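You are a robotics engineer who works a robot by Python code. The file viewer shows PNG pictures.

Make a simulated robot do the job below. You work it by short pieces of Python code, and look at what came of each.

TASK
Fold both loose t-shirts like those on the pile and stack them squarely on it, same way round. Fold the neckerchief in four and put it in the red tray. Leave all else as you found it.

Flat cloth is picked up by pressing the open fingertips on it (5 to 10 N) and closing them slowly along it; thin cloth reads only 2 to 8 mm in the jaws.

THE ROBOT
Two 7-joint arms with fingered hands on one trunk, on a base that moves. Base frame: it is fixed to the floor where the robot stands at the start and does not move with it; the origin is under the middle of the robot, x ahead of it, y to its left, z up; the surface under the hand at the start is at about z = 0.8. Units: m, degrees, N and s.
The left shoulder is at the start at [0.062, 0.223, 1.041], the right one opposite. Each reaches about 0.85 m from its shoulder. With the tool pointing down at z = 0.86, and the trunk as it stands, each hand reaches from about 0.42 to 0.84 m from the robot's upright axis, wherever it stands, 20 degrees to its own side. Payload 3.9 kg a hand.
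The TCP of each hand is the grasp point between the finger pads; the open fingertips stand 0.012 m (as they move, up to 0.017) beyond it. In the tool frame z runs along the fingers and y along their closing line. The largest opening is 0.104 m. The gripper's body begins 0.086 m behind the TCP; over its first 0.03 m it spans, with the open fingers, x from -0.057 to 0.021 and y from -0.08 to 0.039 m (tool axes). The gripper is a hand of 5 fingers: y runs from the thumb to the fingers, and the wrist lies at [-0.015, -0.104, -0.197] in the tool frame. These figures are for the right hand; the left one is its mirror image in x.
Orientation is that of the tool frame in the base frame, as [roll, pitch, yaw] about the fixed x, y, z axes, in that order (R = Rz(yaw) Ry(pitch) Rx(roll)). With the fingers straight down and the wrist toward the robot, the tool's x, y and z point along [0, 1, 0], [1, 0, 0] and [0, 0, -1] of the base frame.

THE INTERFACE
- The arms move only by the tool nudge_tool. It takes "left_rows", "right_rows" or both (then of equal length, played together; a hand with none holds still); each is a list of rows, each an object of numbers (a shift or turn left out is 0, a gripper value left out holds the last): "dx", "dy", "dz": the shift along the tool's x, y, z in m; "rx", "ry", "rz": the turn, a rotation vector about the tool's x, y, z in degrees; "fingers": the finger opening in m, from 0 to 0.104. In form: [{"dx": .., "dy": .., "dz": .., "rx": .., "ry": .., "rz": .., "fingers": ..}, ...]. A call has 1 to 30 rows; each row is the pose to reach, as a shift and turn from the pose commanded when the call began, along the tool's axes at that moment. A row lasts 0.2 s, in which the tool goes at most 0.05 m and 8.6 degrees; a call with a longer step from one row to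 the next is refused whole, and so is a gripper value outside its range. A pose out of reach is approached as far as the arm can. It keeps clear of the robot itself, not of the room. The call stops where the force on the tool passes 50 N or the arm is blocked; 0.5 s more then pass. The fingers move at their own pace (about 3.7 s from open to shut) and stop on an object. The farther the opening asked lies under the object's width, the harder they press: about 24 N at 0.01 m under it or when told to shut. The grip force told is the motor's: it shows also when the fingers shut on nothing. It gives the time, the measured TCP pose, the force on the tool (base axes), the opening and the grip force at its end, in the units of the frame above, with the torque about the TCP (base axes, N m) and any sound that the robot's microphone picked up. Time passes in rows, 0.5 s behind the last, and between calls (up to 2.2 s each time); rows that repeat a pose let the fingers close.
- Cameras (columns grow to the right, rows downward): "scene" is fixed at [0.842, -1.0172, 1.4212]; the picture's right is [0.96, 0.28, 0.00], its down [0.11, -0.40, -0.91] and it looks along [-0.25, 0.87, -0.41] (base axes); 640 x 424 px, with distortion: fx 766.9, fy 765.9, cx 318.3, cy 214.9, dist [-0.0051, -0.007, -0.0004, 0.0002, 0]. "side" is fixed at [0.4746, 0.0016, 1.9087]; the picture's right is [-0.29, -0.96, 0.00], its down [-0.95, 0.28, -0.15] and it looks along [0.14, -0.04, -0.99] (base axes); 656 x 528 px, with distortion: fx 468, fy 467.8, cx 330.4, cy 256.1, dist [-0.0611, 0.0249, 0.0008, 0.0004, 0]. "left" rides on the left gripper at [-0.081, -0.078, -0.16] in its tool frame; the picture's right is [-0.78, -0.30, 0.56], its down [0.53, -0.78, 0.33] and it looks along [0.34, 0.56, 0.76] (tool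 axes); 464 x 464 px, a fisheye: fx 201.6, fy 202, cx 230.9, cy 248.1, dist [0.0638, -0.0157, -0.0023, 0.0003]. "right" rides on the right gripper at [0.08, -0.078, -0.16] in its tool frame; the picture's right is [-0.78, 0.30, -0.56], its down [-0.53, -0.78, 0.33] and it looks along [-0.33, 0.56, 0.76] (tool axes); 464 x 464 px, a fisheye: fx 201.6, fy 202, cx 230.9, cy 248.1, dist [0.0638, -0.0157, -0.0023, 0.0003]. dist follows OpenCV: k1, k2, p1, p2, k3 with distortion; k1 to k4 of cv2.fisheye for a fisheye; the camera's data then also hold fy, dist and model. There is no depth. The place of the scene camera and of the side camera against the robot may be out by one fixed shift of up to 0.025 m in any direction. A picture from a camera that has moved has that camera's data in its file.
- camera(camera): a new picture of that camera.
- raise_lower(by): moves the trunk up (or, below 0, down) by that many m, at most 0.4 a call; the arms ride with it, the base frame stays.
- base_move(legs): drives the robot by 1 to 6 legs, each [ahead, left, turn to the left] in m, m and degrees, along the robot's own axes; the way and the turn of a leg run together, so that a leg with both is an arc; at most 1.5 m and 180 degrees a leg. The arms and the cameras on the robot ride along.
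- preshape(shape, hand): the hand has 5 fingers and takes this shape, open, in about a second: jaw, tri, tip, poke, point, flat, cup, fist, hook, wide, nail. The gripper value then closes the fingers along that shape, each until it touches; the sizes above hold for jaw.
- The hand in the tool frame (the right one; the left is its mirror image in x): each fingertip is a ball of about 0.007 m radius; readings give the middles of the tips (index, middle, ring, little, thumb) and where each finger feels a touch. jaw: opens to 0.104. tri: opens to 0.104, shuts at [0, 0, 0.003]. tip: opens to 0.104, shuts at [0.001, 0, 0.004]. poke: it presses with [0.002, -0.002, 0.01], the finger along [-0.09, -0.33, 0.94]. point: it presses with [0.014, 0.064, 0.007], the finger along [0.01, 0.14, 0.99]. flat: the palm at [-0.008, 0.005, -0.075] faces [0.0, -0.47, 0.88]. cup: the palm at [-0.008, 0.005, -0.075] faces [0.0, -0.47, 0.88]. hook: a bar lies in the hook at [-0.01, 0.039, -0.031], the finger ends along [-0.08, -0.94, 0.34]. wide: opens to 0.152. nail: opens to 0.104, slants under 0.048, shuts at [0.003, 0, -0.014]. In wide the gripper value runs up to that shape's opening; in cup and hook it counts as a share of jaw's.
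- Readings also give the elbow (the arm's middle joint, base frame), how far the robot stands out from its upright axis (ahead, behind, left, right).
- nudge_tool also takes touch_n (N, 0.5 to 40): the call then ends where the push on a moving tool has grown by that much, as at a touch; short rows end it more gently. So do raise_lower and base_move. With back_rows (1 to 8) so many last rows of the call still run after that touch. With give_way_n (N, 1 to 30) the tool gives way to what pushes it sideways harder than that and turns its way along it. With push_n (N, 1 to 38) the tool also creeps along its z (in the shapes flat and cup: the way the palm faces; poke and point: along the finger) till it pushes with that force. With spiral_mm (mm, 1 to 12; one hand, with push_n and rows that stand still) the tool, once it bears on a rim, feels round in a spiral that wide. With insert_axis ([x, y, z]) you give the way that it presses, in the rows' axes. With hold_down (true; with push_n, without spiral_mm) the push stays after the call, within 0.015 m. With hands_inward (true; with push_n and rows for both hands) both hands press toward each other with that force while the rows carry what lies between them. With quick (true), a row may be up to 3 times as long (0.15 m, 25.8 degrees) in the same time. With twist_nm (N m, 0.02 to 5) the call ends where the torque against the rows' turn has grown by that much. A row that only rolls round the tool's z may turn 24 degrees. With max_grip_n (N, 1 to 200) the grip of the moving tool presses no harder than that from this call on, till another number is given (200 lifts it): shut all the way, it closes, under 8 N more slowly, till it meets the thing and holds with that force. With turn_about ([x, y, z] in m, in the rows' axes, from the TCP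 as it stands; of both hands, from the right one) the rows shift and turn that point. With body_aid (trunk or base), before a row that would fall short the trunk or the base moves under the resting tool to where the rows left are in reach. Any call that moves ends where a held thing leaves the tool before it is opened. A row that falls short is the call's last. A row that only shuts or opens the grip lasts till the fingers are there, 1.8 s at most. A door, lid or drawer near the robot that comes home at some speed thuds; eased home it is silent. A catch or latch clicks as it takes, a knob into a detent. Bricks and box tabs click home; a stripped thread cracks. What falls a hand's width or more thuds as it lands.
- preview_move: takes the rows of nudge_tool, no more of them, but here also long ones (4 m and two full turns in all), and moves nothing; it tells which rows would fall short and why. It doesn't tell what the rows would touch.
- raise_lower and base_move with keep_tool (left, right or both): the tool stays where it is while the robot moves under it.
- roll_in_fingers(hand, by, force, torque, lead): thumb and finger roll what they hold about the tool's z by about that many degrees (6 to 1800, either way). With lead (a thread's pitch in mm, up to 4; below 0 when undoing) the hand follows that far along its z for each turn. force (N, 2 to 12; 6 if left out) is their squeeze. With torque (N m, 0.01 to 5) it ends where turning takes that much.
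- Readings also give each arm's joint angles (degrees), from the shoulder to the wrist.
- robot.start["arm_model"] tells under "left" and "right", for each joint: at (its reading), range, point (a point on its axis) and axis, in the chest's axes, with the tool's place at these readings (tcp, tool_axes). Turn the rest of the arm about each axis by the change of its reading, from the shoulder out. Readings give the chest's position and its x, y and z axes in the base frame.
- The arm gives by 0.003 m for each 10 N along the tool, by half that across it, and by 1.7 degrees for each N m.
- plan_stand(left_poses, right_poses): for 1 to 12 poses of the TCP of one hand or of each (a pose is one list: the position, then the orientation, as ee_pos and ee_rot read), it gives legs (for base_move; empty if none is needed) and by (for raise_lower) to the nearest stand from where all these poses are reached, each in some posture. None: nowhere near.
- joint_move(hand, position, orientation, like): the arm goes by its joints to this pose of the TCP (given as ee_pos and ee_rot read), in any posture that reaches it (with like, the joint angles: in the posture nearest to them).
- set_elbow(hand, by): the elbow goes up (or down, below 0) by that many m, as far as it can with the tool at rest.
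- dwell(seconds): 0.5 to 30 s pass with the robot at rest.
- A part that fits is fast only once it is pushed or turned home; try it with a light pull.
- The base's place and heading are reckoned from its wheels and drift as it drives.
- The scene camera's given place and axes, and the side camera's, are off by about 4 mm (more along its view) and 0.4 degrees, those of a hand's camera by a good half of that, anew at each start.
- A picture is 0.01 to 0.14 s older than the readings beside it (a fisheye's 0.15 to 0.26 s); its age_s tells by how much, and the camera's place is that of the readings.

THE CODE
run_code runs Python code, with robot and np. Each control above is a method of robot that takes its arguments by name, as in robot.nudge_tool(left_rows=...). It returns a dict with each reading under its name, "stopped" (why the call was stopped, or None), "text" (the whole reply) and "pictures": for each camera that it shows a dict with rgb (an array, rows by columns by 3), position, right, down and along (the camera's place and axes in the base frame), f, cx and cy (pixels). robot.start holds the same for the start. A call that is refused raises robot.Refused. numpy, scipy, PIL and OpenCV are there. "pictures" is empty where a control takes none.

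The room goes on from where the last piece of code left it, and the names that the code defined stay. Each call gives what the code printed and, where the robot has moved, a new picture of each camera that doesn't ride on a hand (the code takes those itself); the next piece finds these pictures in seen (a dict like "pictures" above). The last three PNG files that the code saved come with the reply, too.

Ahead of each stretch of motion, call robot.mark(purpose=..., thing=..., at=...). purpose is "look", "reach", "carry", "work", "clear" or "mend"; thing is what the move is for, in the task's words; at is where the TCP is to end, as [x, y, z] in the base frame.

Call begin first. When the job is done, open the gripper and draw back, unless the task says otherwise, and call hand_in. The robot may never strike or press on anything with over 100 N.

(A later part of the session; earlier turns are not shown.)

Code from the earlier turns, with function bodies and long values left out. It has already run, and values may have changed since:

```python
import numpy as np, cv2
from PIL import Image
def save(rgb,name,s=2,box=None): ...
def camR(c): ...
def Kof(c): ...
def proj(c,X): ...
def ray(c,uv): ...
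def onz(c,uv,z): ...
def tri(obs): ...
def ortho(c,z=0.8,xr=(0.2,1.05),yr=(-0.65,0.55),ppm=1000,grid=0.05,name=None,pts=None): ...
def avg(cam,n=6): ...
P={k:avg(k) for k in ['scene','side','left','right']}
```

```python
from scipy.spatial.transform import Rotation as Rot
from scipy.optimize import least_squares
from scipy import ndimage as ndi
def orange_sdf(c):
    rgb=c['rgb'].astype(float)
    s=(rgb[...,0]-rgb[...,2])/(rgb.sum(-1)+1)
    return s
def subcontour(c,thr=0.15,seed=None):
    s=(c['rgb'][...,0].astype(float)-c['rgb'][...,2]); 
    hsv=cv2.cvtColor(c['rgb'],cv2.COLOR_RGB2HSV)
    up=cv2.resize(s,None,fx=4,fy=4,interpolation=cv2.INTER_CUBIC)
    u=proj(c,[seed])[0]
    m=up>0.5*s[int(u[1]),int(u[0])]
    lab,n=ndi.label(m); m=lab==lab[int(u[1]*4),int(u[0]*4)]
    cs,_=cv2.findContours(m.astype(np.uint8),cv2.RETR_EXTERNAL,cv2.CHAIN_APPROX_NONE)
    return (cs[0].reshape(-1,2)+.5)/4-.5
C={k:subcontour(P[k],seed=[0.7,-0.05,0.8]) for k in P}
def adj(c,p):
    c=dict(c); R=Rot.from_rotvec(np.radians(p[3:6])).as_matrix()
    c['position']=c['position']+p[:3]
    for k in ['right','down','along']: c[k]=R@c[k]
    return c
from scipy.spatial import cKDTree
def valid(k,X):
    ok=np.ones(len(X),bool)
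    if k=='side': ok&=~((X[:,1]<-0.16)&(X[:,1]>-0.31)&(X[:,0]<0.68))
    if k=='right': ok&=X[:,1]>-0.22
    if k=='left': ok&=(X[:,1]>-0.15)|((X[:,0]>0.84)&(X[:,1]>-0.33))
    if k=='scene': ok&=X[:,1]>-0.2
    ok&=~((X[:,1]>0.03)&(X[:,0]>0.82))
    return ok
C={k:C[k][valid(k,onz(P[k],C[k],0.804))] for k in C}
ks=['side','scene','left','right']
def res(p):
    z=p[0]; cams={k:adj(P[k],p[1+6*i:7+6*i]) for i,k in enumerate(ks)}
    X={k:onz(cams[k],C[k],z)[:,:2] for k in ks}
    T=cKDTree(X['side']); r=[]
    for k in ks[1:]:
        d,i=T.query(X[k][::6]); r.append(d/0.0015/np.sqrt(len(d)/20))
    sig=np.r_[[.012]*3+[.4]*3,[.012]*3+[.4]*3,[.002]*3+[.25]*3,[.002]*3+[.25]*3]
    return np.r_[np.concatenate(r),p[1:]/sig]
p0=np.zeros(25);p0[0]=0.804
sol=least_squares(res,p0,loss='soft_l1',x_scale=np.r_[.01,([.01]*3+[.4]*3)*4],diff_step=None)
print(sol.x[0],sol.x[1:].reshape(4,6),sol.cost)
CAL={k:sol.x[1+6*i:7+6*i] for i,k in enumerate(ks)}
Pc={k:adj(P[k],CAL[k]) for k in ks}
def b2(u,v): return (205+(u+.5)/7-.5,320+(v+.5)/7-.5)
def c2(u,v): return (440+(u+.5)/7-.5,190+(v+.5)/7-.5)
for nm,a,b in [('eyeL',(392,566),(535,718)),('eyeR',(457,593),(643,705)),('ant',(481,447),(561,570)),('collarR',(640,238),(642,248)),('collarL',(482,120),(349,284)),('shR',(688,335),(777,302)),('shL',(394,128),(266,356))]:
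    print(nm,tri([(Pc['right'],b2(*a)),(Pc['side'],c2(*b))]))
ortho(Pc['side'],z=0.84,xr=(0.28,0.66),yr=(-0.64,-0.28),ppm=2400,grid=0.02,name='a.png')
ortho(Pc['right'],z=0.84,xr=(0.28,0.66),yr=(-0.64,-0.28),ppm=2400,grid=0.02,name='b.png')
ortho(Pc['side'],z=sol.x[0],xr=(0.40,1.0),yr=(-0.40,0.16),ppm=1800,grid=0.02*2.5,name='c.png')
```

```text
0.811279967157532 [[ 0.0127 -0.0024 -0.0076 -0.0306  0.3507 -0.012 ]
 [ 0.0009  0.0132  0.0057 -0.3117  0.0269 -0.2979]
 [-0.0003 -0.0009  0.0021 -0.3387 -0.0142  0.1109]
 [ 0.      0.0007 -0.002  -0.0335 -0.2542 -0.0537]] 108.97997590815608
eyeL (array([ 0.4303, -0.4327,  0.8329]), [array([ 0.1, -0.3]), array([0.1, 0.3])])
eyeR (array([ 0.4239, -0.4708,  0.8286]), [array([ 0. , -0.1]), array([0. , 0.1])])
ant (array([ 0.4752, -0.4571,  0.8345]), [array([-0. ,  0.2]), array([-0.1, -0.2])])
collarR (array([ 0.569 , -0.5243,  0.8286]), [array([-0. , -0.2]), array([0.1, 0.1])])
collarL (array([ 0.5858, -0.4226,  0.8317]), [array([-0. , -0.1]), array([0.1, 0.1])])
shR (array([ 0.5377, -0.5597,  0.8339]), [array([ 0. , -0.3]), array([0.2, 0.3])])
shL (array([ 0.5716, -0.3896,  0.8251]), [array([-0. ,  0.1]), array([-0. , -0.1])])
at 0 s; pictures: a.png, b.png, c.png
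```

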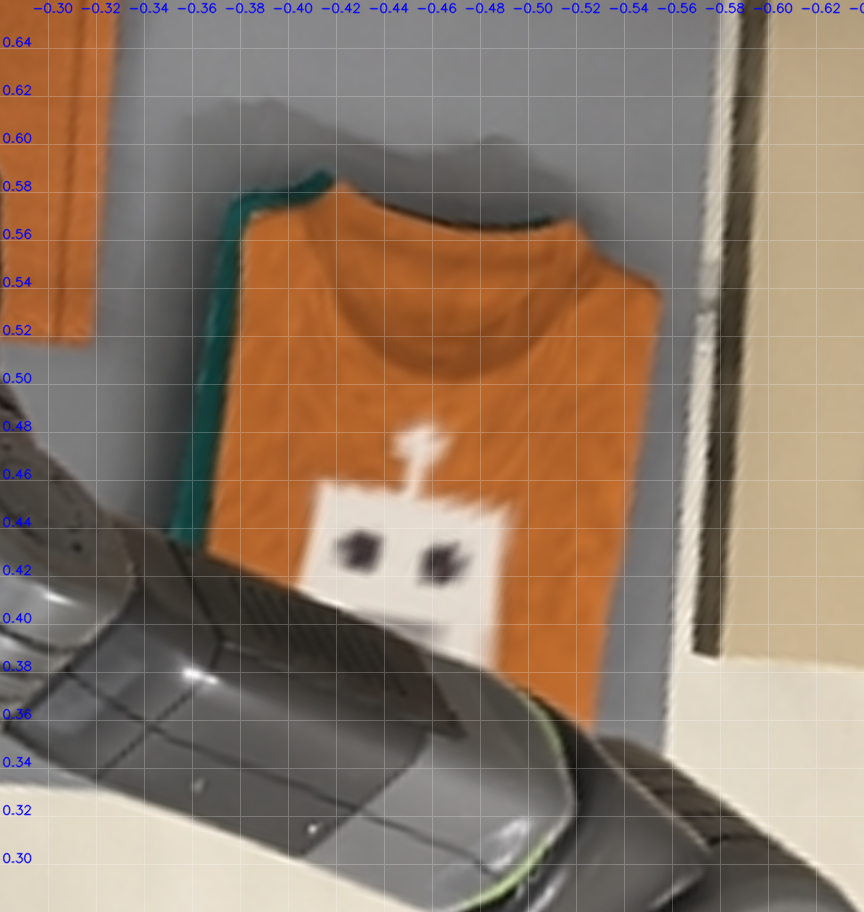

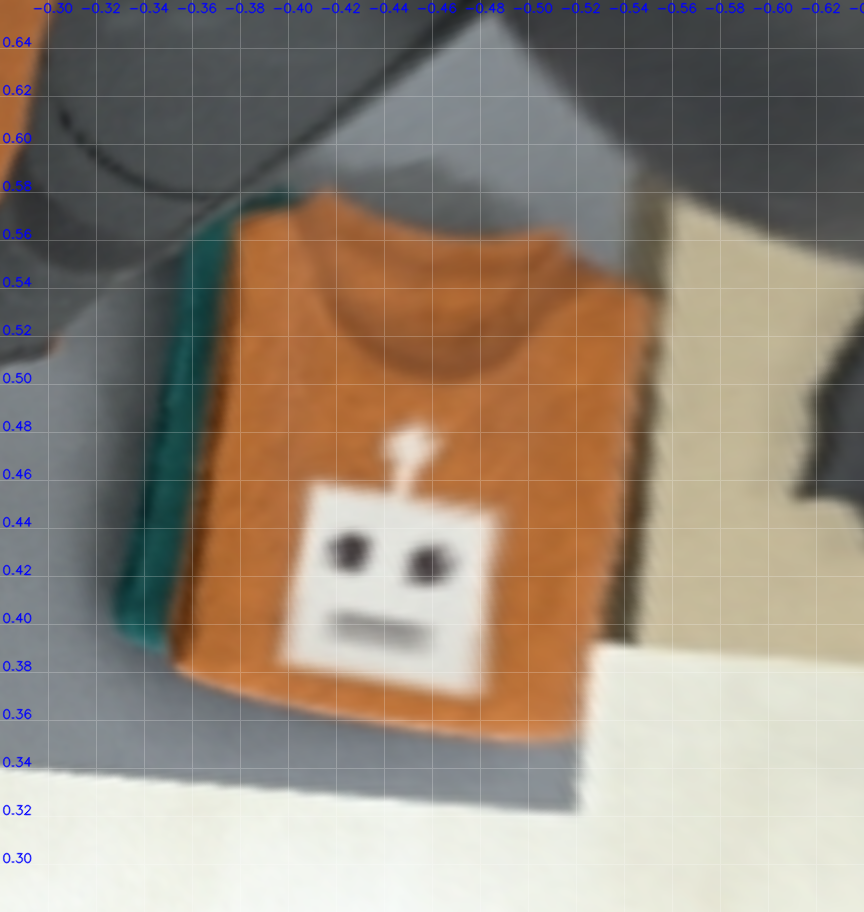

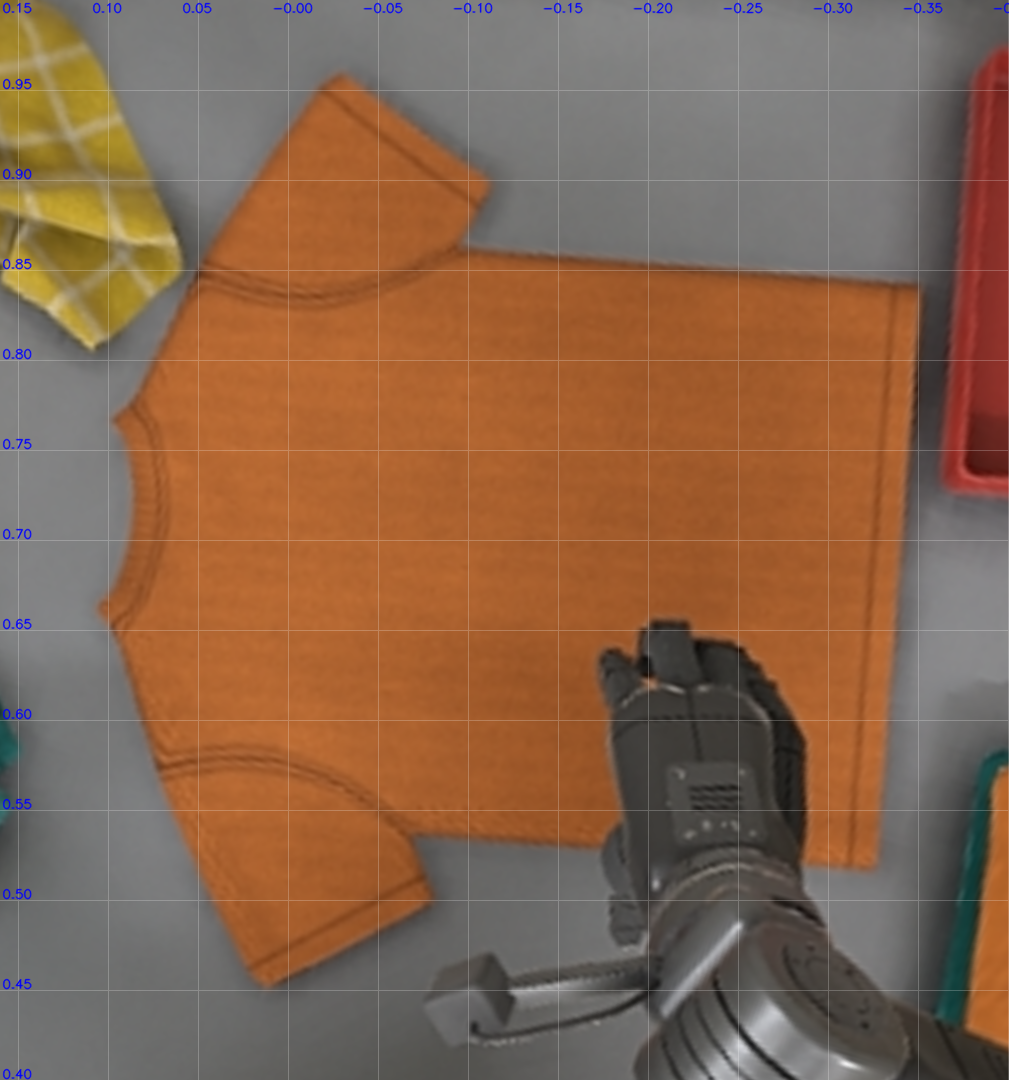

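```python
S=dict(robot.start)
def upd(r):
    for k,v in r.items():
        if k not in('pictures',): S[k]=v
    return r
def pose(h): return np.array(S[h+'_ee_pos'],float),Rot.from_euler('xyz',S[h+'_ee_rot'],degrees=True)
R0=Rot.from_matrix(np.array([[0,1,0],[1,0,0],[0,0,-1.]]).T)
def ori(yaw,tilt=0,axis=None):
    "yaw: heading of thumb->fingers from +x; tilt about a base axis"
    R=Rot.from_euler('z',yaw,degrees=True)*R0
    if tilt: R=Rot.from_rotvec(np.radians(tilt)*np.asarray(axis,float)/np.linalg.norm(axis))*R
    return R
def mkrows(h,path,start=None):
    p0,r0=start or pose(h); rows=[]
    for p,R,f in path:
        d=r0.inv().apply(np.asarray(p)-p0); w=(r0.inv()*R).as_rotvec(degrees=True)
        row=dict(dx=d[0],dy=d[1],dz=d[2],rx=w[0],ry=w[1],rz=w[2])
        if f is not None: row['fingers']=f
        rows.append({k:float(v) for k,v in row.items()})
    return rows
from scipy.interpolate import PchipInterpolator,CubicSpline
from scipy.spatial.transform import Slerp
def ease(n,a=True,b=True):
    t=np.linspace(0,1,201); v=np.ones_like(t); k=0.25
    if a: v*=np.clip(0.15+t/k,0,1)
    if b: v*=np.clip(0.15+(1-t)/k,0,1)
    s=np.r_[0,np.cumsum((v[1:]+v[:-1])/2)]; s/=s[-1]
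    return np.interp(np.arange(1,n+1)/n,t,s)
def spline(keys,n,ts=None,a=True,b=True):
    "keys: (p,R,f) incl. start"
    Pp=np.array([k[0] for k in keys],float); Rs=Rot.concatenate([k[1] for k in keys])
    if ts is None:
        d=[max(np.linalg.norm(Pp[i+1]-Pp[i]),(Rs[i].inv()*Rs[i+1]).magnitude()*0.33,1e-4) for i in range(len(keys)-1)]
        ts=np.r_[0,np.cumsum(d)]
    ts=np.asarray(ts,float); ts=ts/ts[-1]
    f=PchipInterpolator(ts,Pp); sl=Slerp(ts,Rs); out=[]
    for s in ease(n,a,b):
        s=min(s,1.0); i=min(np.searchsorted(ts,s-1e-9),len(keys)-1)
        out.append((f(s),sl(s),keys[max(i,1)][2]))
    return out
def steps(h,path,start=None):
    p,R=start or pose(h); m=[0,0]
    for q,Q,f in path:
        m=[max(m[0],np.linalg.norm(q-p)),max(m[1],np.degrees((R.inv()*Q).magnitude()))]; p,R=q,Q
    return m
def show(r=None):
    if r is not None and r.get('stopped'): print('STOPPED',r['stopped'])
    for h in['left','right']:
        print(h,np.array(S[h+'_ee_pos']),S[h+'_ee_rot'],'F',S[h+'_force'],'gap',S[h+'_finger_gap'],'grip',S[h+'_grip_force'],'q',S[h+'_joint angles'])
def run(L=None,Rr=None,quiet=False,**kw):
    a={}
    if L is not None: a['left_rows']=mkrows('left',L)
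    if Rr is not None: a['right_rows']=mkrows('right',Rr)
    r=upd(robot.nudge_tool(**a,**kw))
    if not quiet: show(r)
    elif r.get('stopped'): print('STOPPED',r['stopped'])
    for ln in r['text'].split('\n'):
        if any(w in ln for w in['short','sound','heard','touch']): print('  >',ln[:300])
    return r
def prev(L=None,Rr=None):
    a={}
    if L is not None: a['left_rows']=mkrows('left',L)
    if Rr is not None: a['right_rows']=mkrows('right',Rr)
    r=robot.preview_move(**a); print(r['text'][:1500]); return r
O=np.array([0.6795,-0.3395,0]);U=np.array([0.079,0.997,0]);V=np.array([0.997,-0.079,0]);Z=np.array([0,0,1.])
def W(u,v,z): return O+u*U+v*V+z*Z
for tl in[0,25,40]:
  L=[(W(.305,-.222,.86),ori(-66),None),(W(.305,-.222,.82),ori(-66),None),(W(.29,-.087,.93),ori(-66,tl/2,U),None),(W(.29,.04,.83),ori(-66,tl,U),None)]
  Rr=[(W(.035,-.15,.86),ori(80),None),(W(.035,-.15,.82),ori(80),None),(W(.05,-.087,.87),ori(80,tl/2,U),None),(W(.05,-.033,.83),ori(80,tl,U),None)]
  prev(L,Rr)
```

```text
left hand would fall short: row 4 (row 4: the arm is stretched; short by 0.056 m and 0.0 degrees; the last pose is in reach with the trunk moved by -0.15 m; with body_aid the robot looks for a place from which the rows are in reach)
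right hand would fall short: row 1, 2, 3, 4 (row 1: joint 7 at its end (1 is at the shoulder); short by 0.113 m and 42.0 degrees; another posture of the arm reaches the last pose; with body_aid the robot looks for a place from which the rows are in reach)
left fingertips at the last pose, as now bent (base frame): [[0.76, -0.109, 0.828], [0.776, -0.103, 0.827], [0.792, -0.097, 0.831], [0.804, -0.088, 0.85], [0.718, 0.0, 0.829]]
right fingertips at the last pose, as now bent (base frame): [[0.654, -0.229, 0.828], [0.671, -0.231, 0.827], [0.688, -0.234, 0.831], [0.702, -0.239, 0.85], [0.64, -0.345, 0.829]]
left hand would fall short: row 4 (row 4: the arm is stretched; short by 0.127 m and 10.0 degrees; no clear posture reaches the last pose from here; it does with the base 0.2 m ahead and 0.0 to the left; with body_aid the robot looks for a place from which the rows are in reach)
right hand would fall short: row 1, 2, 3, 4 (row 1: joint 7 at its end (1 is at the shoulder); short by 0.113 m and 42.0 degrees; no clear posture reaches the last pose from here; it does with the base 0.1 m ahead and 0.0 to the left and the trunk moved by -0.15; with body_aid the robot looks for a place from which the rows are in reach)
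left fingertips at the last pose, as now bent (base frame): [[0.756, -0.109, 0.819], [0.771, -0.102, 0.811], [0.787, -0.096, 0.809], [0.806, -0.088, 0.821], [0.719, 0.0, 0.841]]
right fingertips at the last pose, as now bent (base frame): [[0.653, -0.229, 0.829], [0.668, -0.231, 0.821], [0.684, -0.234, 0.817], [0.705, -0.239, 0.828], [0.639, -0.345, 0.832]]
left hand would fall short: row 4 (row 4: the arm is stretched; short by 0.155 m and 20.0 degrees; no clear posture reaches the last pose from here; it does with the base 0.2 m ahead and 0.0 to the left and the trunk moved by -0.15; with body_aid the robot looks for a place from which the rows are in reach)
right hand would fall short: row 1, 2, 3, 4 (row 1: joint 7 at its end (1 is at the shoulder); short by 0.113 m and 42.0 degrees; no clear posture reaches the last pose from here; it does with the base 0.1 m ahead and 0.0 to the left and the trunk moved by -0.15; with body_aid the robot looks for a place from which the rows are in reach)
left fingertips at the last pose, as now bent (base frame): [[0.753, -0.108, 0.814], [0.764, -0.102, 0.804], [0.779, -0.096, 0.797], [0.801, -0.088, 0.804], [0.723, 0.0, 0.848]]
right fingertips at the last pose, as now bent (base frame): [[0.652, -0.229, 0.829], [0.664, -0.23, 0.817], [0.68, -0.233, 0.81], [0.703, -0.239, 0.815], [0.64, -0.345, 0.833]]
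at 0 s; pictures: scene, side
```

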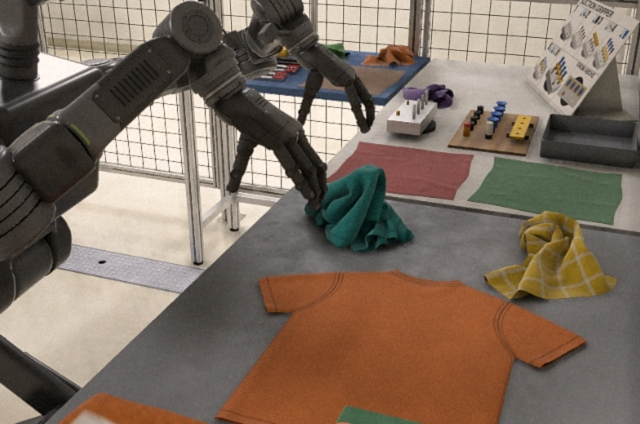

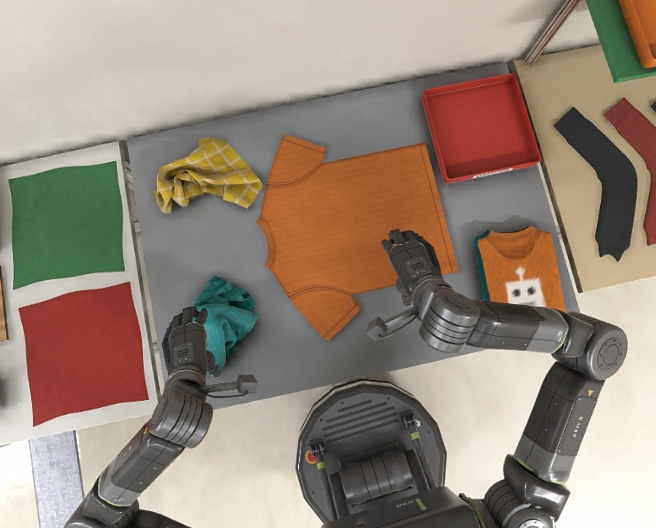

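```python
AM=robot.start['arm_model']
def chest():
    return np.array(S['chest position'],float),np.array(S['chest axes'],float).T
def rodr(a,t):
    K=np.array([[0,-a[2],a[1]],[a[2],0,-a[0]],[-a[1],a[0],0]]); return np.eye(3)+np.sin(t)*K+(1-np.cos(t))*K@K
for h in AM:
    AM[h]['ax']=[np.array(a)/np.linalg.norm(a) for a in AM[h]['axis']]; AM[h]['pt']=np.array(AM[h]['point'])
def fk(h,q,ch=None,full=False):
    m=AM[h]; cp,cR=ch or chest(); R=cR.copy(); t=cp.copy(); pts=[];axs=[]
    for i in range(7):
        pts.append(R@m['pt'][i]+t); axs.append(R@m['ax'][i])
        Ri=rodr(m['ax'][i],np.radians(q[i]-m['at'][i])); t=t+R@(m['pt'][i]-Ri@m['pt'][i]); R=R@Ri
    p=R@np.array(m['tcp'])+t; Rt=R@np.array(m['tool_axes']).T
    return (p,Rt,np.array(pts),np.array(axs)) if full else (p,Rt)
def ik(h,p,R,q0,ch=None,it=60,marg=3):
    rg=np.array(AM[h]['range']); q=np.array(q0,float); Rm=R.as_matrix()
    for k in range(it):
        pp,Rt,pts,axs=fk(h,q,ch,True)
        e=np.r_[p-pp,0.25*Rot.from_matrix(Rm@Rt.T).as_rotvec()]
        if np.linalg.norm(e)<3e-4: break
        J=np.r_[np.cross(axs,pp-pts).T,0.25*axs.T]
        mg=np.minimum(q-rg[:,0],rg[:,1]-q); w=np.clip(mg/30,0.1,1)
        for _ in range(3):
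            Jw=J*w; dq=w*(Jw.T@np.linalg.solve(Jw@Jw.T+1e-4*np.eye(6),e))
            hit=((q<=rg[:,0]+marg+1e-6)&(dq<0))|((q>=rg[:,1]-marg-1e-6)&(dq>0))
            if not hit.any(): break
            w[hit]=0
        dq=np.degrees(dq); dq*=min(1,12/max(abs(dq).max(),1e-9))
        q=np.clip(q+dq,rg[:,0]+marg,rg[:,1]-marg)
    return q,np.linalg.norm(e[:3]),np.degrees(np.linalg.norm(e[3:])/0.25),pts
def ikpath(h,path,q0=None,ch=None,pr=True):
    q=np.array(q0 if q0 is not None else S[h+'_joint angles'],float)
    p,Rt=fk(h,q,ch); R=Rot.from_matrix(Rt); out=[]
    for P1,R1,*_ in path:
        sl=Slerp([0,1],Rot.concatenate([R,R1])); n=int(max(np.linalg.norm(P1-p)/0.03,(R.inv()*R1).magnitude()/0.12))+1
        for s in np.arange(1,n+1)/n: q,ep,er,pts=ik(h,p+(P1-p)*s,sl(s),q,ch)
        p,R=P1,R1; out.append((q,ep,er,pts))
        if pr: print(h,np.round(P1,3),np.round(q).astype(int),'err %.3f %.0f'%(ep,er),'elb',np.round(pts[3],2))
    return out
print(fk('right',S['right_joint angles']))
def shifted(dx=0,dy=0,dz=0,yaw=0):
    cp,cR=chest(); Rz=Rot.from_euler('z',yaw,degrees=True).as_matrix(); b=np.r_[S['robot x, y, heading'][:2],0]
    return Rz@(cp-b)+b+[dx,dy,dz],Rz@cR
for dx in [0,0.1]:
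  for yw in [0,20,35,50]:
    print('dx',dx,'yaw',yw)
    ikpath('right',[(W(.035,-.15,.82),ori(yw)),(W(.05,-.033,.83),ori(yw))],ch=shifted(dx))
  for yw in [0,-35,-66]:
    print('dx',dx,'yaw',yw)
    ikpath('left',[(W(.305,-.222,.82),ori(yw)),(W(.29,.04,.83),ori(yw))],ch=shifted(dx))
print('flipped')
ikpath('right',[(W(.035,-.15,.82),ori(80)),(W(.05,-.033,.83),ori(80))],q0=[113.5,39,-70,102,73,-97.6,59]);
```

```text
(array([ 0.5403, -0.1525,  1.0414]), array([[ 0.0018,  1.    ,  0.0013],
       [ 1.    , -0.0017,  0.002 ],
       [ 0.002 ,  0.0013, -1.    ]]))
dx 0 yaw 0
right [ 0.533 -0.293  0.82 ] [  84   66  -75  114 -124   68 -128] err 0.000 0 elb [ 0.21 -0.51  1.  ]
right [ 0.651 -0.287  0.83 ] [  89   49  -75   85 -120   66 -141] err 0.000 0 elb [ 0.29 -0.46  1.  ]
dx 0 yaw 20
right [ 0.533 -0.293  0.82 ] [  82   68  -72  109 -110   58 -157] err 0.000 0 elb [ 0.19 -0.52  1.  ]
right [ 0.651 -0.287  0.83 ] [  96   51  -86   80 -100   54 -169] err 0.000 0 elb [ 0.28 -0.47  1.03]
dx 0 yaw 35
right [ 0.533 -0.293  0.82 ] [ 134   62 -137  108  -90   33 -169] err 0.008 4 elb [ 0.21 -0.51  1.12]
right [ 0.651 -0.287  0.83 ] [ 118   51 -120   87  -91   36 -169] err 0.014 11 elb [ 0.28 -0.45  1.13]
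dx 0 yaw 50
right [ 0.533 -0.293  0.82 ] [ 137   59 -144  112  -97   27 -169] err 0.029 12 elb [ 0.21 -0.5   1.13]
right [ 0.651 -0.287  0.83 ] [ 131   44 -144   94  -90   17 -169] err 0.039 18 elb [ 0.28 -0.44  1.15]
dx 0 yaw 0
left [ 0.482 -0.018  0.82 ] [ 90  17 -84 111  45 -97  89] err 0.000 0 elb [0.38 0.3  0.99]
left [ 0.742 -0.054  0.83 ] [ 98 -20 -80   9  59 -58  35] err 0.001 0 elb [0.36 0.09 1.03]
dx 0 yaw -35
left [ 0.482 -0.018  0.82 ] [ 85  26 -77 113  51 -76  50] err 0.000 0 elb [0.36 0.35 0.96]
left [ 0.742 -0.054  0.83 ] [ 98 -15 -68   7  77 -54 -16] err 0.004 1 elb [0.37 0.12 1.03]
dx 0 yaw -66
left [ 0.482 -0.018  0.82 ] [ 83  28 -72 105  72 -66   7] err 0.000 0 elb [0.35 0.36 0.96]
left [ 0.742 -0.054  0.83 ] [ 97 -12 -65   7  93 -61 -54] err 0.026 5 elb [0.38 0.14 1.03]
dx 0.1 yaw 0
right [ 0.533 -0.293  0.82 ] [  82   80  -76  135 -126   69 -119] err 0.000 0 elb [ 0.24 -0.54  1.02]
right [ 0.651 -0.287  0.83 ] [  86   63  -75  110 -123   69 -130] err 0.000 0 elb [ 0.32 -0.51  1.01]
dx 0.1 yaw 20
right [ 0.533 -0.293  0.82 ] [  80   84  -73  130 -113   56 -148] err 0.000 0 elb [ 0.22 -0.55  1.03]
right [ 0.651 -0.287  0.83 ] [  85   65  -73  106 -109   60 -158] err 0.000 0 elb [ 0.31 -0.51  1.  ]
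dx 0.1 yaw 35
right [ 0.533 -0.293  0.82 ] [ 146   80 -144  126  -97   42 -169] err 0.002 1 elb [ 0.22 -0.54  1.08]
right [ 0.651 -0.287  0.83 ] [ 129   61 -130  105  -90   36 -169] err 0.009 4 elb [ 0.32 -0.5   1.11]
dx 0.1 yaw 50
right [ 0.533 -0.293  0.82 ] [ 143   75 -144  128 -101   39 -169] err 0.027 9 elb [ 0.24 -0.54  1.1 ]
right [ 0.651 -0.287  0.83 ] [ 137   56 -144  110  -94   26 -169] err 0.030 13 elb [ 0.33 -0.49  1.14]
dx 0.1 yaw 0
left [ 0.482 -0.018  0.82 ] [  96   14  -92  128   51 -105  109] err 0.000 0 elb [0.48 0.28 1.02]
left [ 0.742 -0.054  0.83 ] [ 92   3 -79  68  45 -80  65] err 0.000 0 elb [0.49 0.22 1.  ]
dx 0.1 yaw -35
left [ 0.482 -0.018  0.82 ] [ 84  26 -80 131  47 -87  66] err 0.000 0 elb [0.45 0.35 0.96]
left [ 0.742 -0.054  0.83 ] [ 91  10 -76  68  62 -64  24] err 0.000 0 elb [0.48 0.26 0.99]
dx 0.1 yaw -66
left [ 0.482 -0.018  0.82 ] [ 81  32 -75 126  64 -70  25] err 0.000 0 elb [0.44 0.38 0.95]
left [ 0.742 -0.054  0.83 ] [ 90   7 -70  54  85 -64 -24] err 0.000 0 elb [0.48 0.24 0.99]
flipped
right [ 0.533 -0.293  0.82 ] [ 79  57 -61  83 109 -79 -59] err 0.000 0 elb [ 0.24 -0.49  0.98]
right [ 0.651 -0.287  0.83 ] [ 91  32 -64  37 104 -88 -77] err 0.000 0 elb [ 0.35 -0.38  1.  ]
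at 0 s; pictures: none, as the robot has not moved
```

```python
for dx,dy,yb in [(0.08,-0.08,0),(0.12,-0.1,0),(0.1,-0.05,-20)]:
  ch=shifted(dx,dy,0,yb); print('=====',dx,dy,yb)
  for yw in [-60,-90]:
    print('yaw',yw)
    ikpath('right',[(W(.035,-.15,.82),ori(yw)),(W(.05,-.033,.83),ori(yw,25,U)),(W(.035,.15,.82),ori(yw,-15,U))],ch=ch)
  ikpath('left',[(W(.305,-.222,.82),ori(-66)),(W(.29,.04,.83),ori(-66,20,U)),(W(.305,.222,.82),ori(-90,-20,U)),(W(.305,.222,.82),ori(-60))],ch=ch)
def PZ(p,R): return [float(x) for x in np.r_[p,R.as_euler('xyz',degrees=True)]]
r=robot.plan_stand(left_poses=[PZ(W(.305,-.222,.82),ori(-66)),PZ(W(.29,.04,.83),ori(-66,20,U))],right_poses=[PZ(W(.035,-.15,.82),ori(-85)),PZ(W(.05,-.033,.83),ori(-85,20,U))]);print(r['text'])
r=robot.plan_stand(left_poses=[PZ(W(.305,.222,.82),ori(-90)),PZ(W(.29,-.04,.83),ori(-90,-20,U))],right_poses=[PZ(W(.035,.15,.82),ori(-85)),PZ(W(.05,.033,.83),ori(-85,-20,U))]);print(r['text'])
```

```text
===== 0.08 -0.08 0
yaw -60
right [ 0.533 -0.293  0.82 ] [ 108   40 -104  122 -113  108  -41] err 0.000 0 elb [ 0.4  -0.5   1.07]
right [ 0.651 -0.287  0.83 ] [ 106   23 -100   69 -101  108  -83] err 0.000 0 elb [ 0.45 -0.41  1.07]
right [ 0.832 -0.316  0.82 ] [  94   18  -85   52 -143   83  -77] err 0.000 0 elb [ 0.46 -0.38  1.  ]
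yaw -90
right [ 0.533 -0.293  0.82 ] [ 114   33 -111  110  -94  110  -16] err 0.000 0 elb [ 0.42 -0.46  1.1 ]
right [ 0.651 -0.287  0.83 ] [ 112    8 -126   49  -77  111  -67] err 0.000 0 elb [ 0.46 -0.33  1.09]
right [ 0.832 -0.316  0.82 ] [  97   -5  -96    7 -126   83  -69] err 0.001 0 elb [ 0.47 -0.25  1.02]
left [ 0.482 -0.018  0.82 ] [ 78  46 -70 127  73 -66  11] err 0.000 0 elb [0.37 0.37 0.96]
left [ 0.742 -0.054  0.83 ] [ 98  -6 -68   7  99 -84 -49] err 0.010 2 elb [0.47 0.09 1.03]
left [ 0.925 -0.053  0.82 ] [ 95  -4 -68   7 106 -54 -97] err 0.065 11 elb [0.47 0.1  1.02]
left [ 0.925 -0.053  0.82 ] [ 96  -5 -78   8 107 -51 -57] err 0.076 13 elb [0.46 0.08 1.03]
===== 0.12 -0.1 0
yaw -60
right [ 0.533 -0.293  0.82 ] [ 111   37 -107  129 -108  109  -30] err 0.000 0 elb [ 0.45 -0.5   1.09]
right [ 0.651 -0.287  0.83 ] [ 108   25 -102   81  -96  109  -74] err 0.000 0 elb [ 0.48 -0.44  1.08]
right [ 0.832 -0.316  0.82 ] [  93   22  -85   67 -144   91  -71] err 0.000 0 elb [ 0.49 -0.43  1.  ]
yaw -90
right [ 0.533 -0.293  0.82 ] [ 115   31 -111  117  -89  110   -6] err 0.000 0 elb [ 0.47 -0.47  1.11]
right [ 0.651 -0.287  0.83 ] [ 115   12 -124   64  -74  111  -56] err 0.000 0 elb [ 0.5  -0.37  1.11]
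right [ 0.832 -0.316  0.82 ] [  98   10  -92   45 -129   98  -52] err 0.000 0 elb [ 0.51 -0.36  1.02]
left [ 0.482 -0.018  0.82 ] [ 77  53 -69 136  72 -65  15] err 0.000 0 elb [0.38 0.37 0.96]
left [ 0.742 -0.054  0.83 ] [ 92  10 -69  39  99 -84 -33] err 0.000 0 elb [0.51 0.16 1.  ]
left [ 0.925 -0.053  0.82 ] [ 95  -3 -65   7 103 -60 -97] err 0.038 7 elb [0.51 0.09 1.02]
left [ 0.925 -0.053  0.82 ] [ 97  -3 -74   8 103 -57 -57] err 0.046 9 elb [0.51 0.08 1.03]
===== 0.1 -0.05 -20
yaw -60
right [ 0.533 -0.293  0.82 ] [ 103   21  -97  110 -119  106  -54] err 0.000 0 elb [ 0.34 -0.48  1.05]
right [ 0.651 -0.287  0.83 ] [ 102   -5  -95   45 -109  105 -100] err 0.000 0 elb [ 0.4  -0.35  1.05]
right [ 0.832 -0.316  0.82 ] [  95  -20  -90    9 -136   62  -94] err 0.006 1 elb [ 0.41 -0.26  1.01]
yaw -90
right [ 0.533 -0.293  0.82 ] [ 110   12 -105   97  -99  109  -28] err 0.000 0 elb [ 0.36 -0.44  1.09]
right [ 0.651 -0.287  0.83 ] [ 103  -20 -116   19  -93  112  -86] err 0.010 2 elb [ 0.41 -0.26  1.05]
right [ 0.832 -0.316  0.82 ] [  96  -20  -90   11 -133   76  -69] err 0.035 7 elb [ 0.41 -0.26  1.02]
left [ 0.482 -0.018  0.82 ] [ 55  65 -45 141  70 -71  21] err 0.013 2 elb [0.44 0.37 0.94]
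left [ 0.742 -0.054  0.83 ] [ 80  35 -49  63  87 -87 -19] err 0.000 0 elb [0.54 0.21 0.95]
left [ 0.925 -0.053  0.82 ] [ 95  15 -46   7  85 -66 -95] err 0.008 1 elb [0.56 0.1  1.02]
left [ 0.925 -0.053  0.82 ] [ 96  15 -53   7  83 -63 -55] err 0.016 3 elb [0.56 0.09 1.03]
legs: [[0.3, 0.075, 0.0], [0.0, 0.0, -15.0]]
by: 0.1
legs: [[0.375, -0.075, 0.0], [0.0, 0.0, -15.0]]
by: 0.2
at 0 s; pictures: scene, side
```

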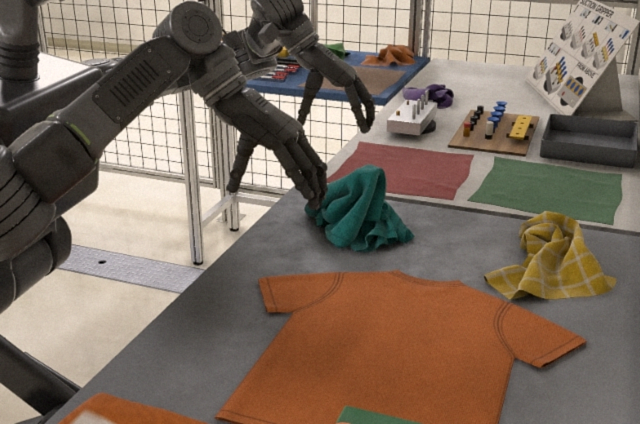

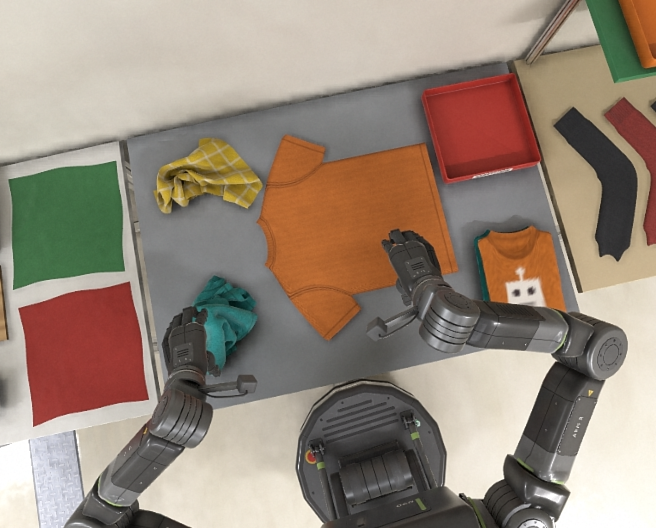

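```python
robot.mark(purpose='reach',thing='orange t-shirt, near sleeve and hem corner',at=[0.48,-0.02,0.82])
r=upd(robot.base_move(legs=[[0.125,-0.07,0]])); print(r['text'])
L=[(W(.305,-.222,.86),ori(-66),None),(W(.305,-.222,.82),ori(-66),None),(W(.29,-.087,.93),ori(-66,7,U),None),(W(.29,.04,.83),ori(-66,15,U),None)]
for yw in[-75,-60]:
  Rr=[(W(.035,-.147,.86),ori(yw),None),(W(.035,-.147,.82),ori(yw),None),(W(.05,-.087,.87),ori(yw,8,U),None),(W(.05,-.033,.83),ori(yw,15,U),None)]
  prev(L,Rr)
```

```text
t: 2.0
left_ee_pos: [0.6435, 0.1598, 1.0087]
left_ee_rot: [-179.9, 0.1, 89.9]
left_force: [0.0, -0.1, 0.0]
left_moment: [0.0, 0.0, 0.01]
left_finger_gap: 0.1037
left_grip_force: 0.2
left_shape: jaw
left_fingertips: [[-0.0061, 0.0583, 0.0028], [0.0108, 0.0589, 0.0037], [0.028, 0.0599, 0.0008], [0.0435, 0.0561, -0.0187], [0.0009, -0.0589, 0.0016]]
left_joint angles: [104.6, 52.9, -62.9, 111.3, 72.2, -96.7, 52.8]
left_elbow: [0.398, 0.403, 1.065]
right_ee_pos: [0.6668, -0.2223, 1.0398]
right_ee_rot: [-179.9, -0.1, 89.9]
right_force: [-0.1, 0.0, 0.0]
right_moment: [0.02, -0.02, 0.0]
right_finger_gap: 0.1037
right_grip_force: 0.1
right_shape: jaw
right_fingertips: [[0.0059, 0.0581, 0.0033], [-0.0107, 0.0594, 0.0037], [-0.0276, 0.0582, 0.0001], [-0.0425, 0.0567, -0.0188], [0.0003, -0.0594, 0.0012]]
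right_joint angles: [113.5, 39.0, -70.3, 102.3, -107.1, 97.7, -121.0]
right_elbow: [0.444, -0.485, 1.108]
trunk travel left (down, up): [-0.166, 0.225]
robot x, y, heading: [0.1214, -0.0721, -0.0]
stands out: [0.62, 0.43, 0.55, 0.49]
chest position: [0.1491, -0.0696, 1.0471]
chest axes: [[0.9833, -0.0012, -0.1821], [0.0012, 1.0, -0.0004], [0.1821, 0.0002, 0.9833]]
every row is in reach
left fingertips at the last pose, as now bent (base frame): [[0.758, -0.109, 0.822], [0.773, -0.103, 0.817], [0.79, -0.097, 0.817], [0.807, -0.089, 0.832], [0.718, 0.0, 0.836]]
right fingertips at the last pose, as now bent (base frame): [[0.669, -0.342, 0.821], [0.653, -0.347, 0.825], [0.638, -0.352, 0.833], [0.629, -0.354, 0.855], [0.635, -0.23, 0.834]]
every row is in reach
left fingertips at the last pose, as now bent (base frame): [[0.758, -0.109, 0.822], [0.773, -0.103, 0.817], [0.79, -0.097, 0.817], [0.807, -0.089, 0.832], [0.718, 0.0, 0.836]]
right fingertips at the last pose, as now bent (base frame): [[0.682, -0.334, 0.818], [0.668, -0.344, 0.821], [0.655, -0.352, 0.828], [0.646, -0.359, 0.85], [0.621, -0.236, 0.838]]
at 2 s; pictures: scene, side
```

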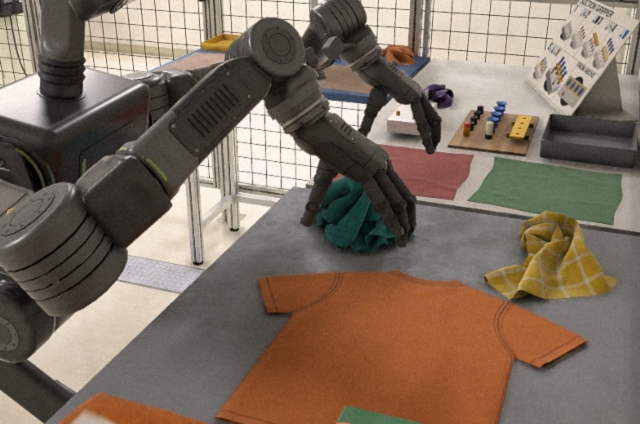

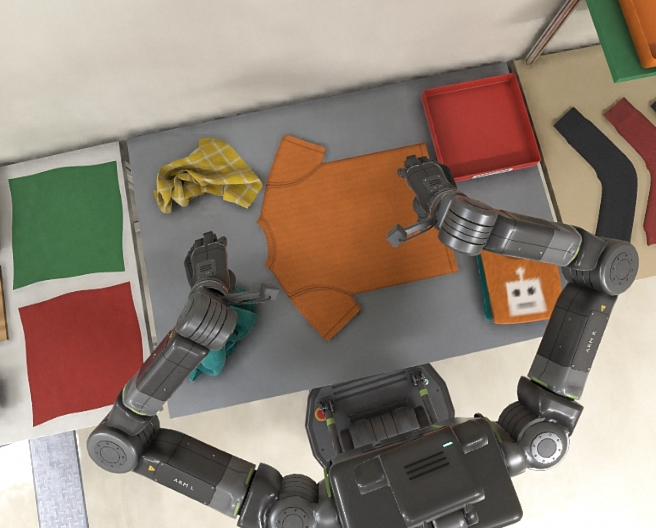

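```python
def go(Lk=None,Rk=None,n=None,speed=0.032,rs=6.0,dry=False,ts=None,**kw):
    "keys after the present pose"
    ks={}
    if Lk: ks['left']=[(*pose('left'),None)]+Lk
    if Rk: ks['right']=[(*pose('right'),None)]+Rk
    if n is None:
        for n in range(2,31):
            if all((lambda m:m[0]<=speed and m[1]<=rs)(steps(h,spline(k,n,ts))) for h,k in ks.items()): break
    ps={h:spline(k,n,ts) for h,k in ks.items()}
    if dry: 
        print(n,{h:steps(h,p) for h,p in ps.items()}); return prev(ps.get('left'),ps.get('right'))
    return run(ps.get('left'),ps.get('right'),**kw)
def cams(names=('left','right','side','scene'),n=3):
    return {k:adj(avg(k,n),CAL[k]) for k in names}
def tips(h):
    p,R=pose(h); return p+R.apply(np.array(S[h+'_fingertips']))
gL=W(.303,-.218,0);gR=W(.036,-.146,0)
go([(gL+[0.04,0.04,.94],ori(-45),0.042),(gL+[0,0,.855],ori(-63),0.042)],[(gR+[0.03,0.02,.93],ori(-50),0.04),(gR+[0,0,.855],ori(-72),0.04)])
P=cams()
print(S['left_fingertips'],S['right_fingertips'])
ortho(P['left'],z=0.804,xr=(0.40,0.62),yr=(-0.14,0.10),ppm=3500,grid=0.02,name='a.png',pts=tips('left'))
ortho(P['right'],z=0.804,xr=(0.46,0.68),yr=(-0.40,-0.16),ppm=3500,grid=0.02,name='b.png',pts=tips('right'))
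Image.fromarray(np.hstack([P['left']['rgb'],P['right']['rgb']])).resize((1600,800),Image.LANCZOS).save('c.png')
```

```text
left [ 0.4859 -0.0203  0.8555] [-179.9, 0.0, 27.1] F [0.0, 0.1, 0.0] gap 0.0426 grip 0.1 q [83.7, 44.9, -68.4, 136.1, 72.4, -71.7, 26.3]
right [ 0.536  -0.2929  0.8556] [180.0, 0.1, 18.2] F [0.0, -0.2, -0.1] gap 0.039 grip 0.1 q [129.2, 36.8, -119.0, 127.4, -93.1, 102.0, -24.5]
[[-0.0065, 0.0281, 0.004], [0.0109, 0.0276, 0.0038], [0.0276, 0.0291, -0.0001], [0.0422, 0.0302, -0.0126], [-0.0005, -0.0295, 0.0034]] [[0.0061, 0.0273, 0.0042], [-0.0109, 0.027, 0.0043], [-0.0271, 0.0271, 0.0006], [-0.0429, 0.0293, -0.0121], [-0.0005, -0.0275, 0.0035]]
at 6 s; pictures: scene, side, a.png, b.png, c.png
```

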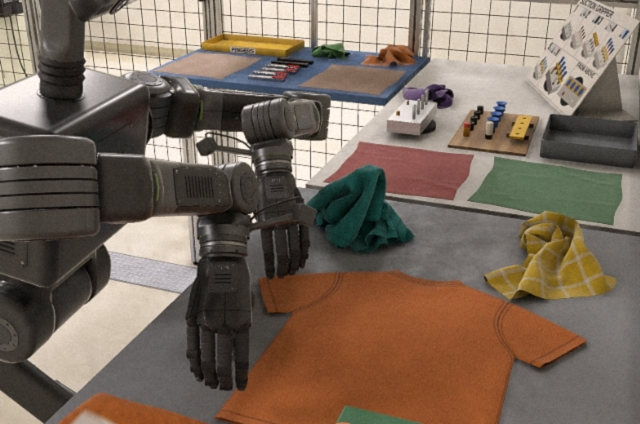

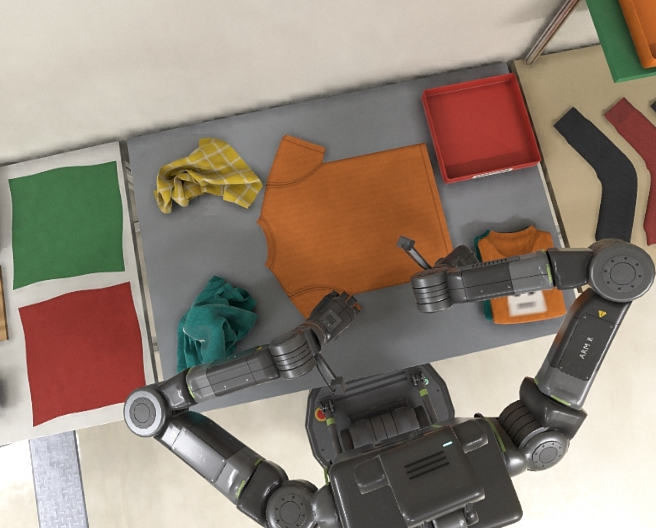

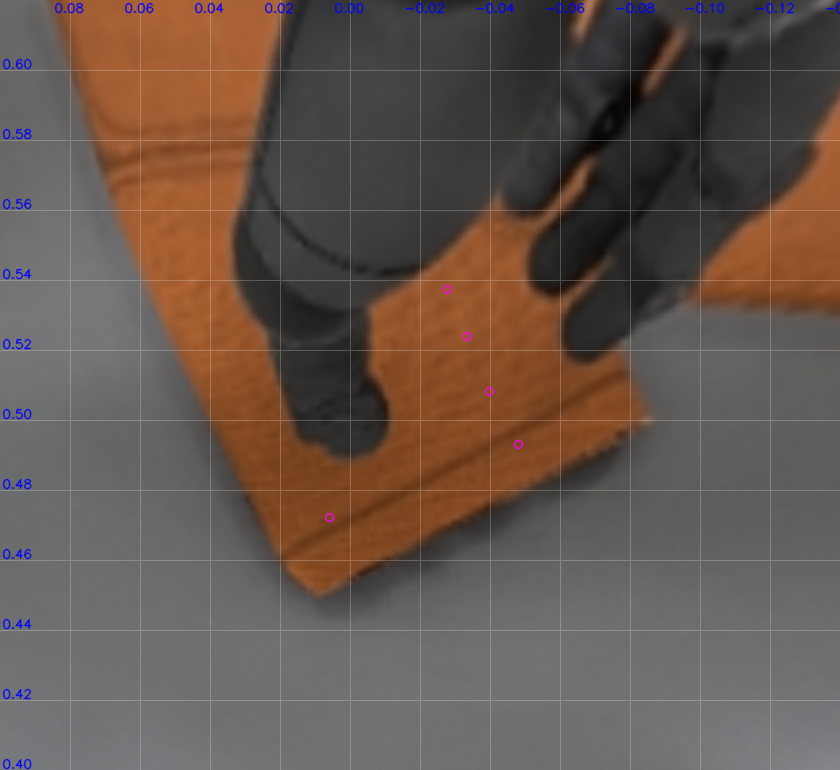

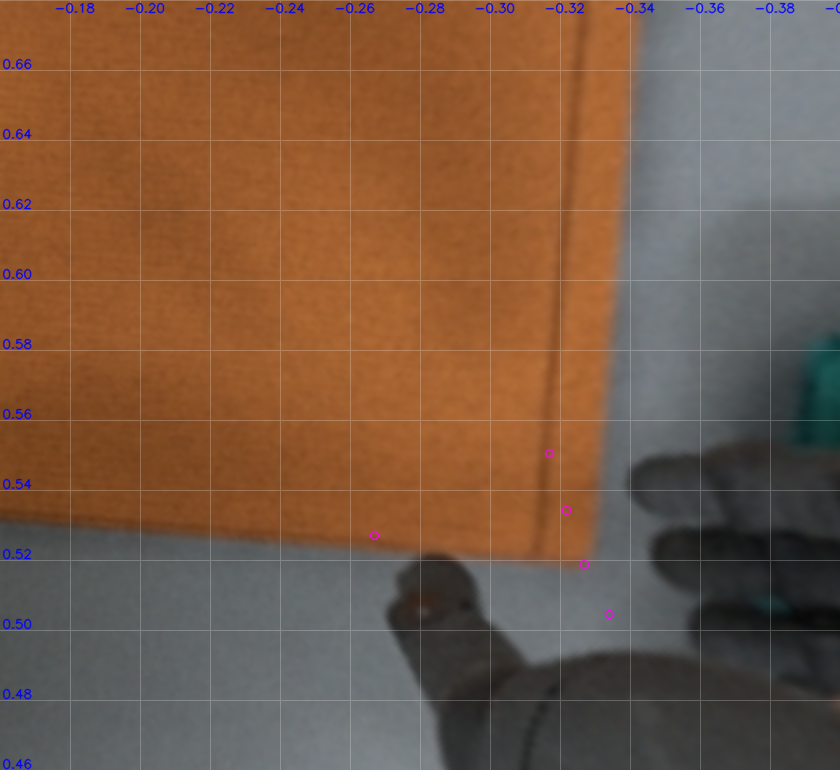

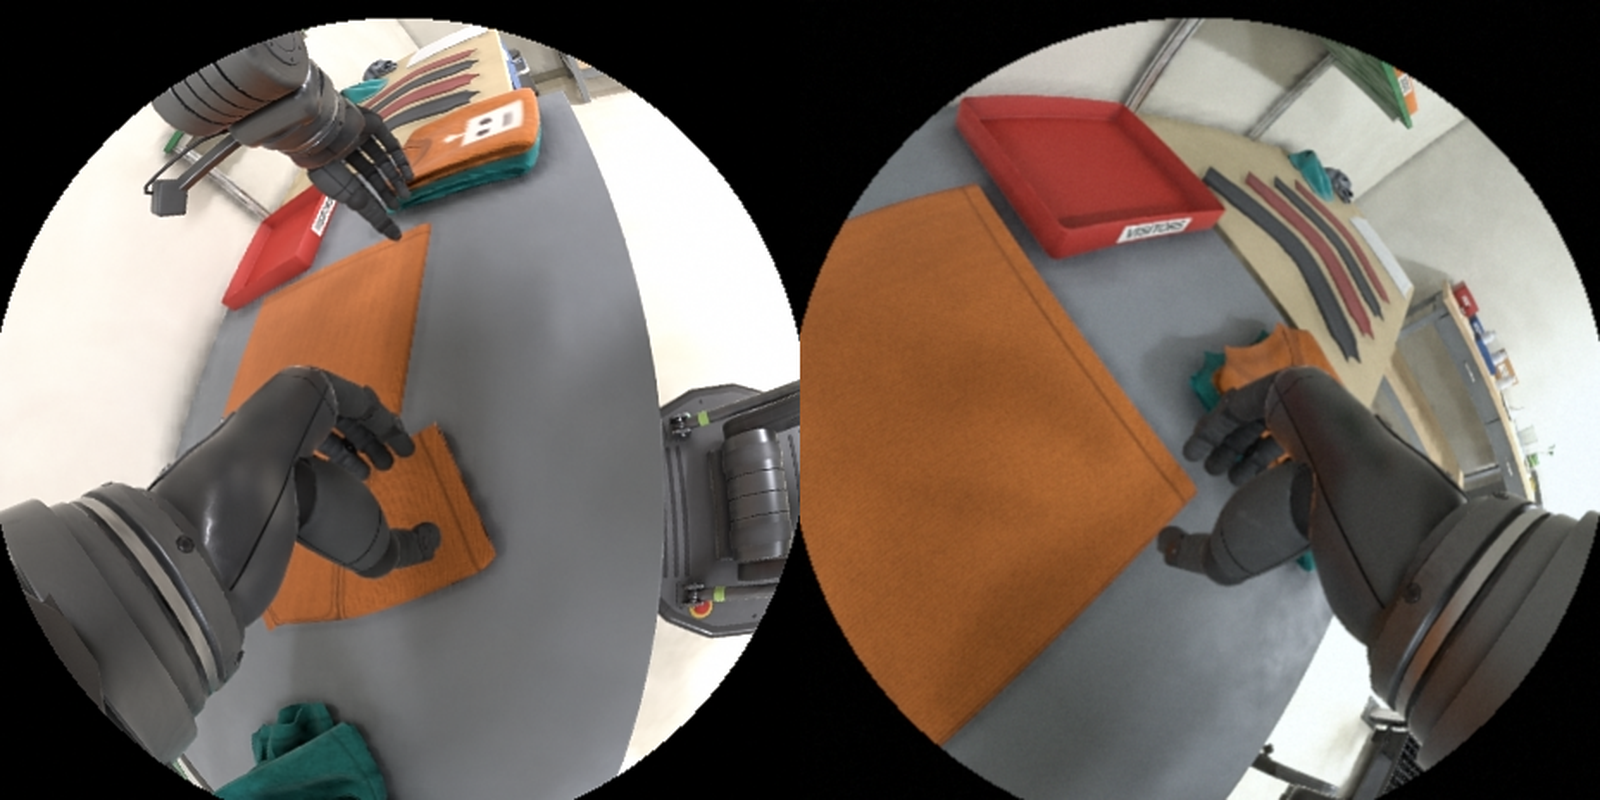

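```python
def line(h,d,n,f=None,hold=0,f0=None):
    p,R=pose(h); d=np.asarray(d,float); out=[]
    for i,s in enumerate(np.arange(1,n+1)/n):
        out.append((p+d*s,R,f if f0 is None else f0+(f-f0)*s))
    return out+[out[-1]]*hold
r=run(line('left',[-0.002,0.002,-0.027],3,hold=7),line('right',[0.005,0,-0.027],3,hold=7),push_n=7)
print(r['text'])
```

```text
left [ 0.484  -0.0191  0.8135] [179.7, -0.1, 27.1] F [-0.1, 0.2, 8.4] gap 0.0387 grip 0.0 q [77.5, 46.1, -71.8, 136.3, 64.5, -68.0, 25.0]
right [ 0.5411 -0.2926  0.8131] [179.8, -0.1, 18.2] F [-0.3, -0.3, 8.1] gap 0.0395 grip 0.0 q [123.3, 35.3, -121.8, 125.9, -99.2, 99.2, -21.9]
t: 8.7
left_ee_pos: [0.484, -0.0191, 0.8135]
left_ee_rot: [179.7, -0.1, 27.1]
left_force: [-0.1, 0.2, 8.4]
left_mean force: [0.29, 0.03, 4.89]
left_moment: [-0.02, -0.03, 0.05]
left_finger_gap: 0.0387
left_grip_force: 0.0
left_shape: jaw
left_fingertips: [[-0.0068, 0.0267, 0.0037], [0.0109, 0.0276, 0.0038], [0.0276, 0.0291, -0.0001], [0.0422, 0.0302, -0.0126], [-0.0001, -0.0291, 0.0033]]
left_joint angles: [77.5, 46.1, -71.8, 136.3, 64.5, -68.0, 25.0]
left_elbow: [0.411, 0.376, 0.951]
right_ee_pos: [0.5411, -0.2926, 0.8131]
right_ee_rot: [179.8, -0.1, 18.2]
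right_force: [-0.3, -0.3, 8.1]
right_mean force: [-0.06, -0.18, 4.31]
right_moment: [0.01, 0.0, 0.02]
right_finger_gap: 0.0395
right_grip_force: 0.0
right_shape: jaw
right_fingertips: [[0.0061, 0.0273, 0.0042], [-0.0109, 0.027, 0.0043], [-0.0271, 0.0271, 0.0006], [-0.0429, 0.0293, -0.0121], [-0.0005, -0.0275, 0.0035]]
right_joint angles: [123.3, 35.3, -121.8, 125.9, -99.2, 99.2, -21.9]
right_elbow: [0.446, -0.469, 1.138]
left joints allow a turn about the tool's z of: [180.0, -120.0]
right joints allow a turn about the tool's z of: [230.0, -110.0]
trunk travel left (down, up): [-0.166, 0.225]
robot x, y, heading: [0.1214, -0.072, -0.0]
stands out: [0.45, 0.43, 0.52, 0.47]
chest position: [0.1479, -0.0696, 1.0462]
chest axes: [[0.9833, -0.0011, -0.182], [0.0011, 1.0, -0.0003], [0.182, 0.0001, 0.9833]]
at 9 s; pictures: scene, side
```

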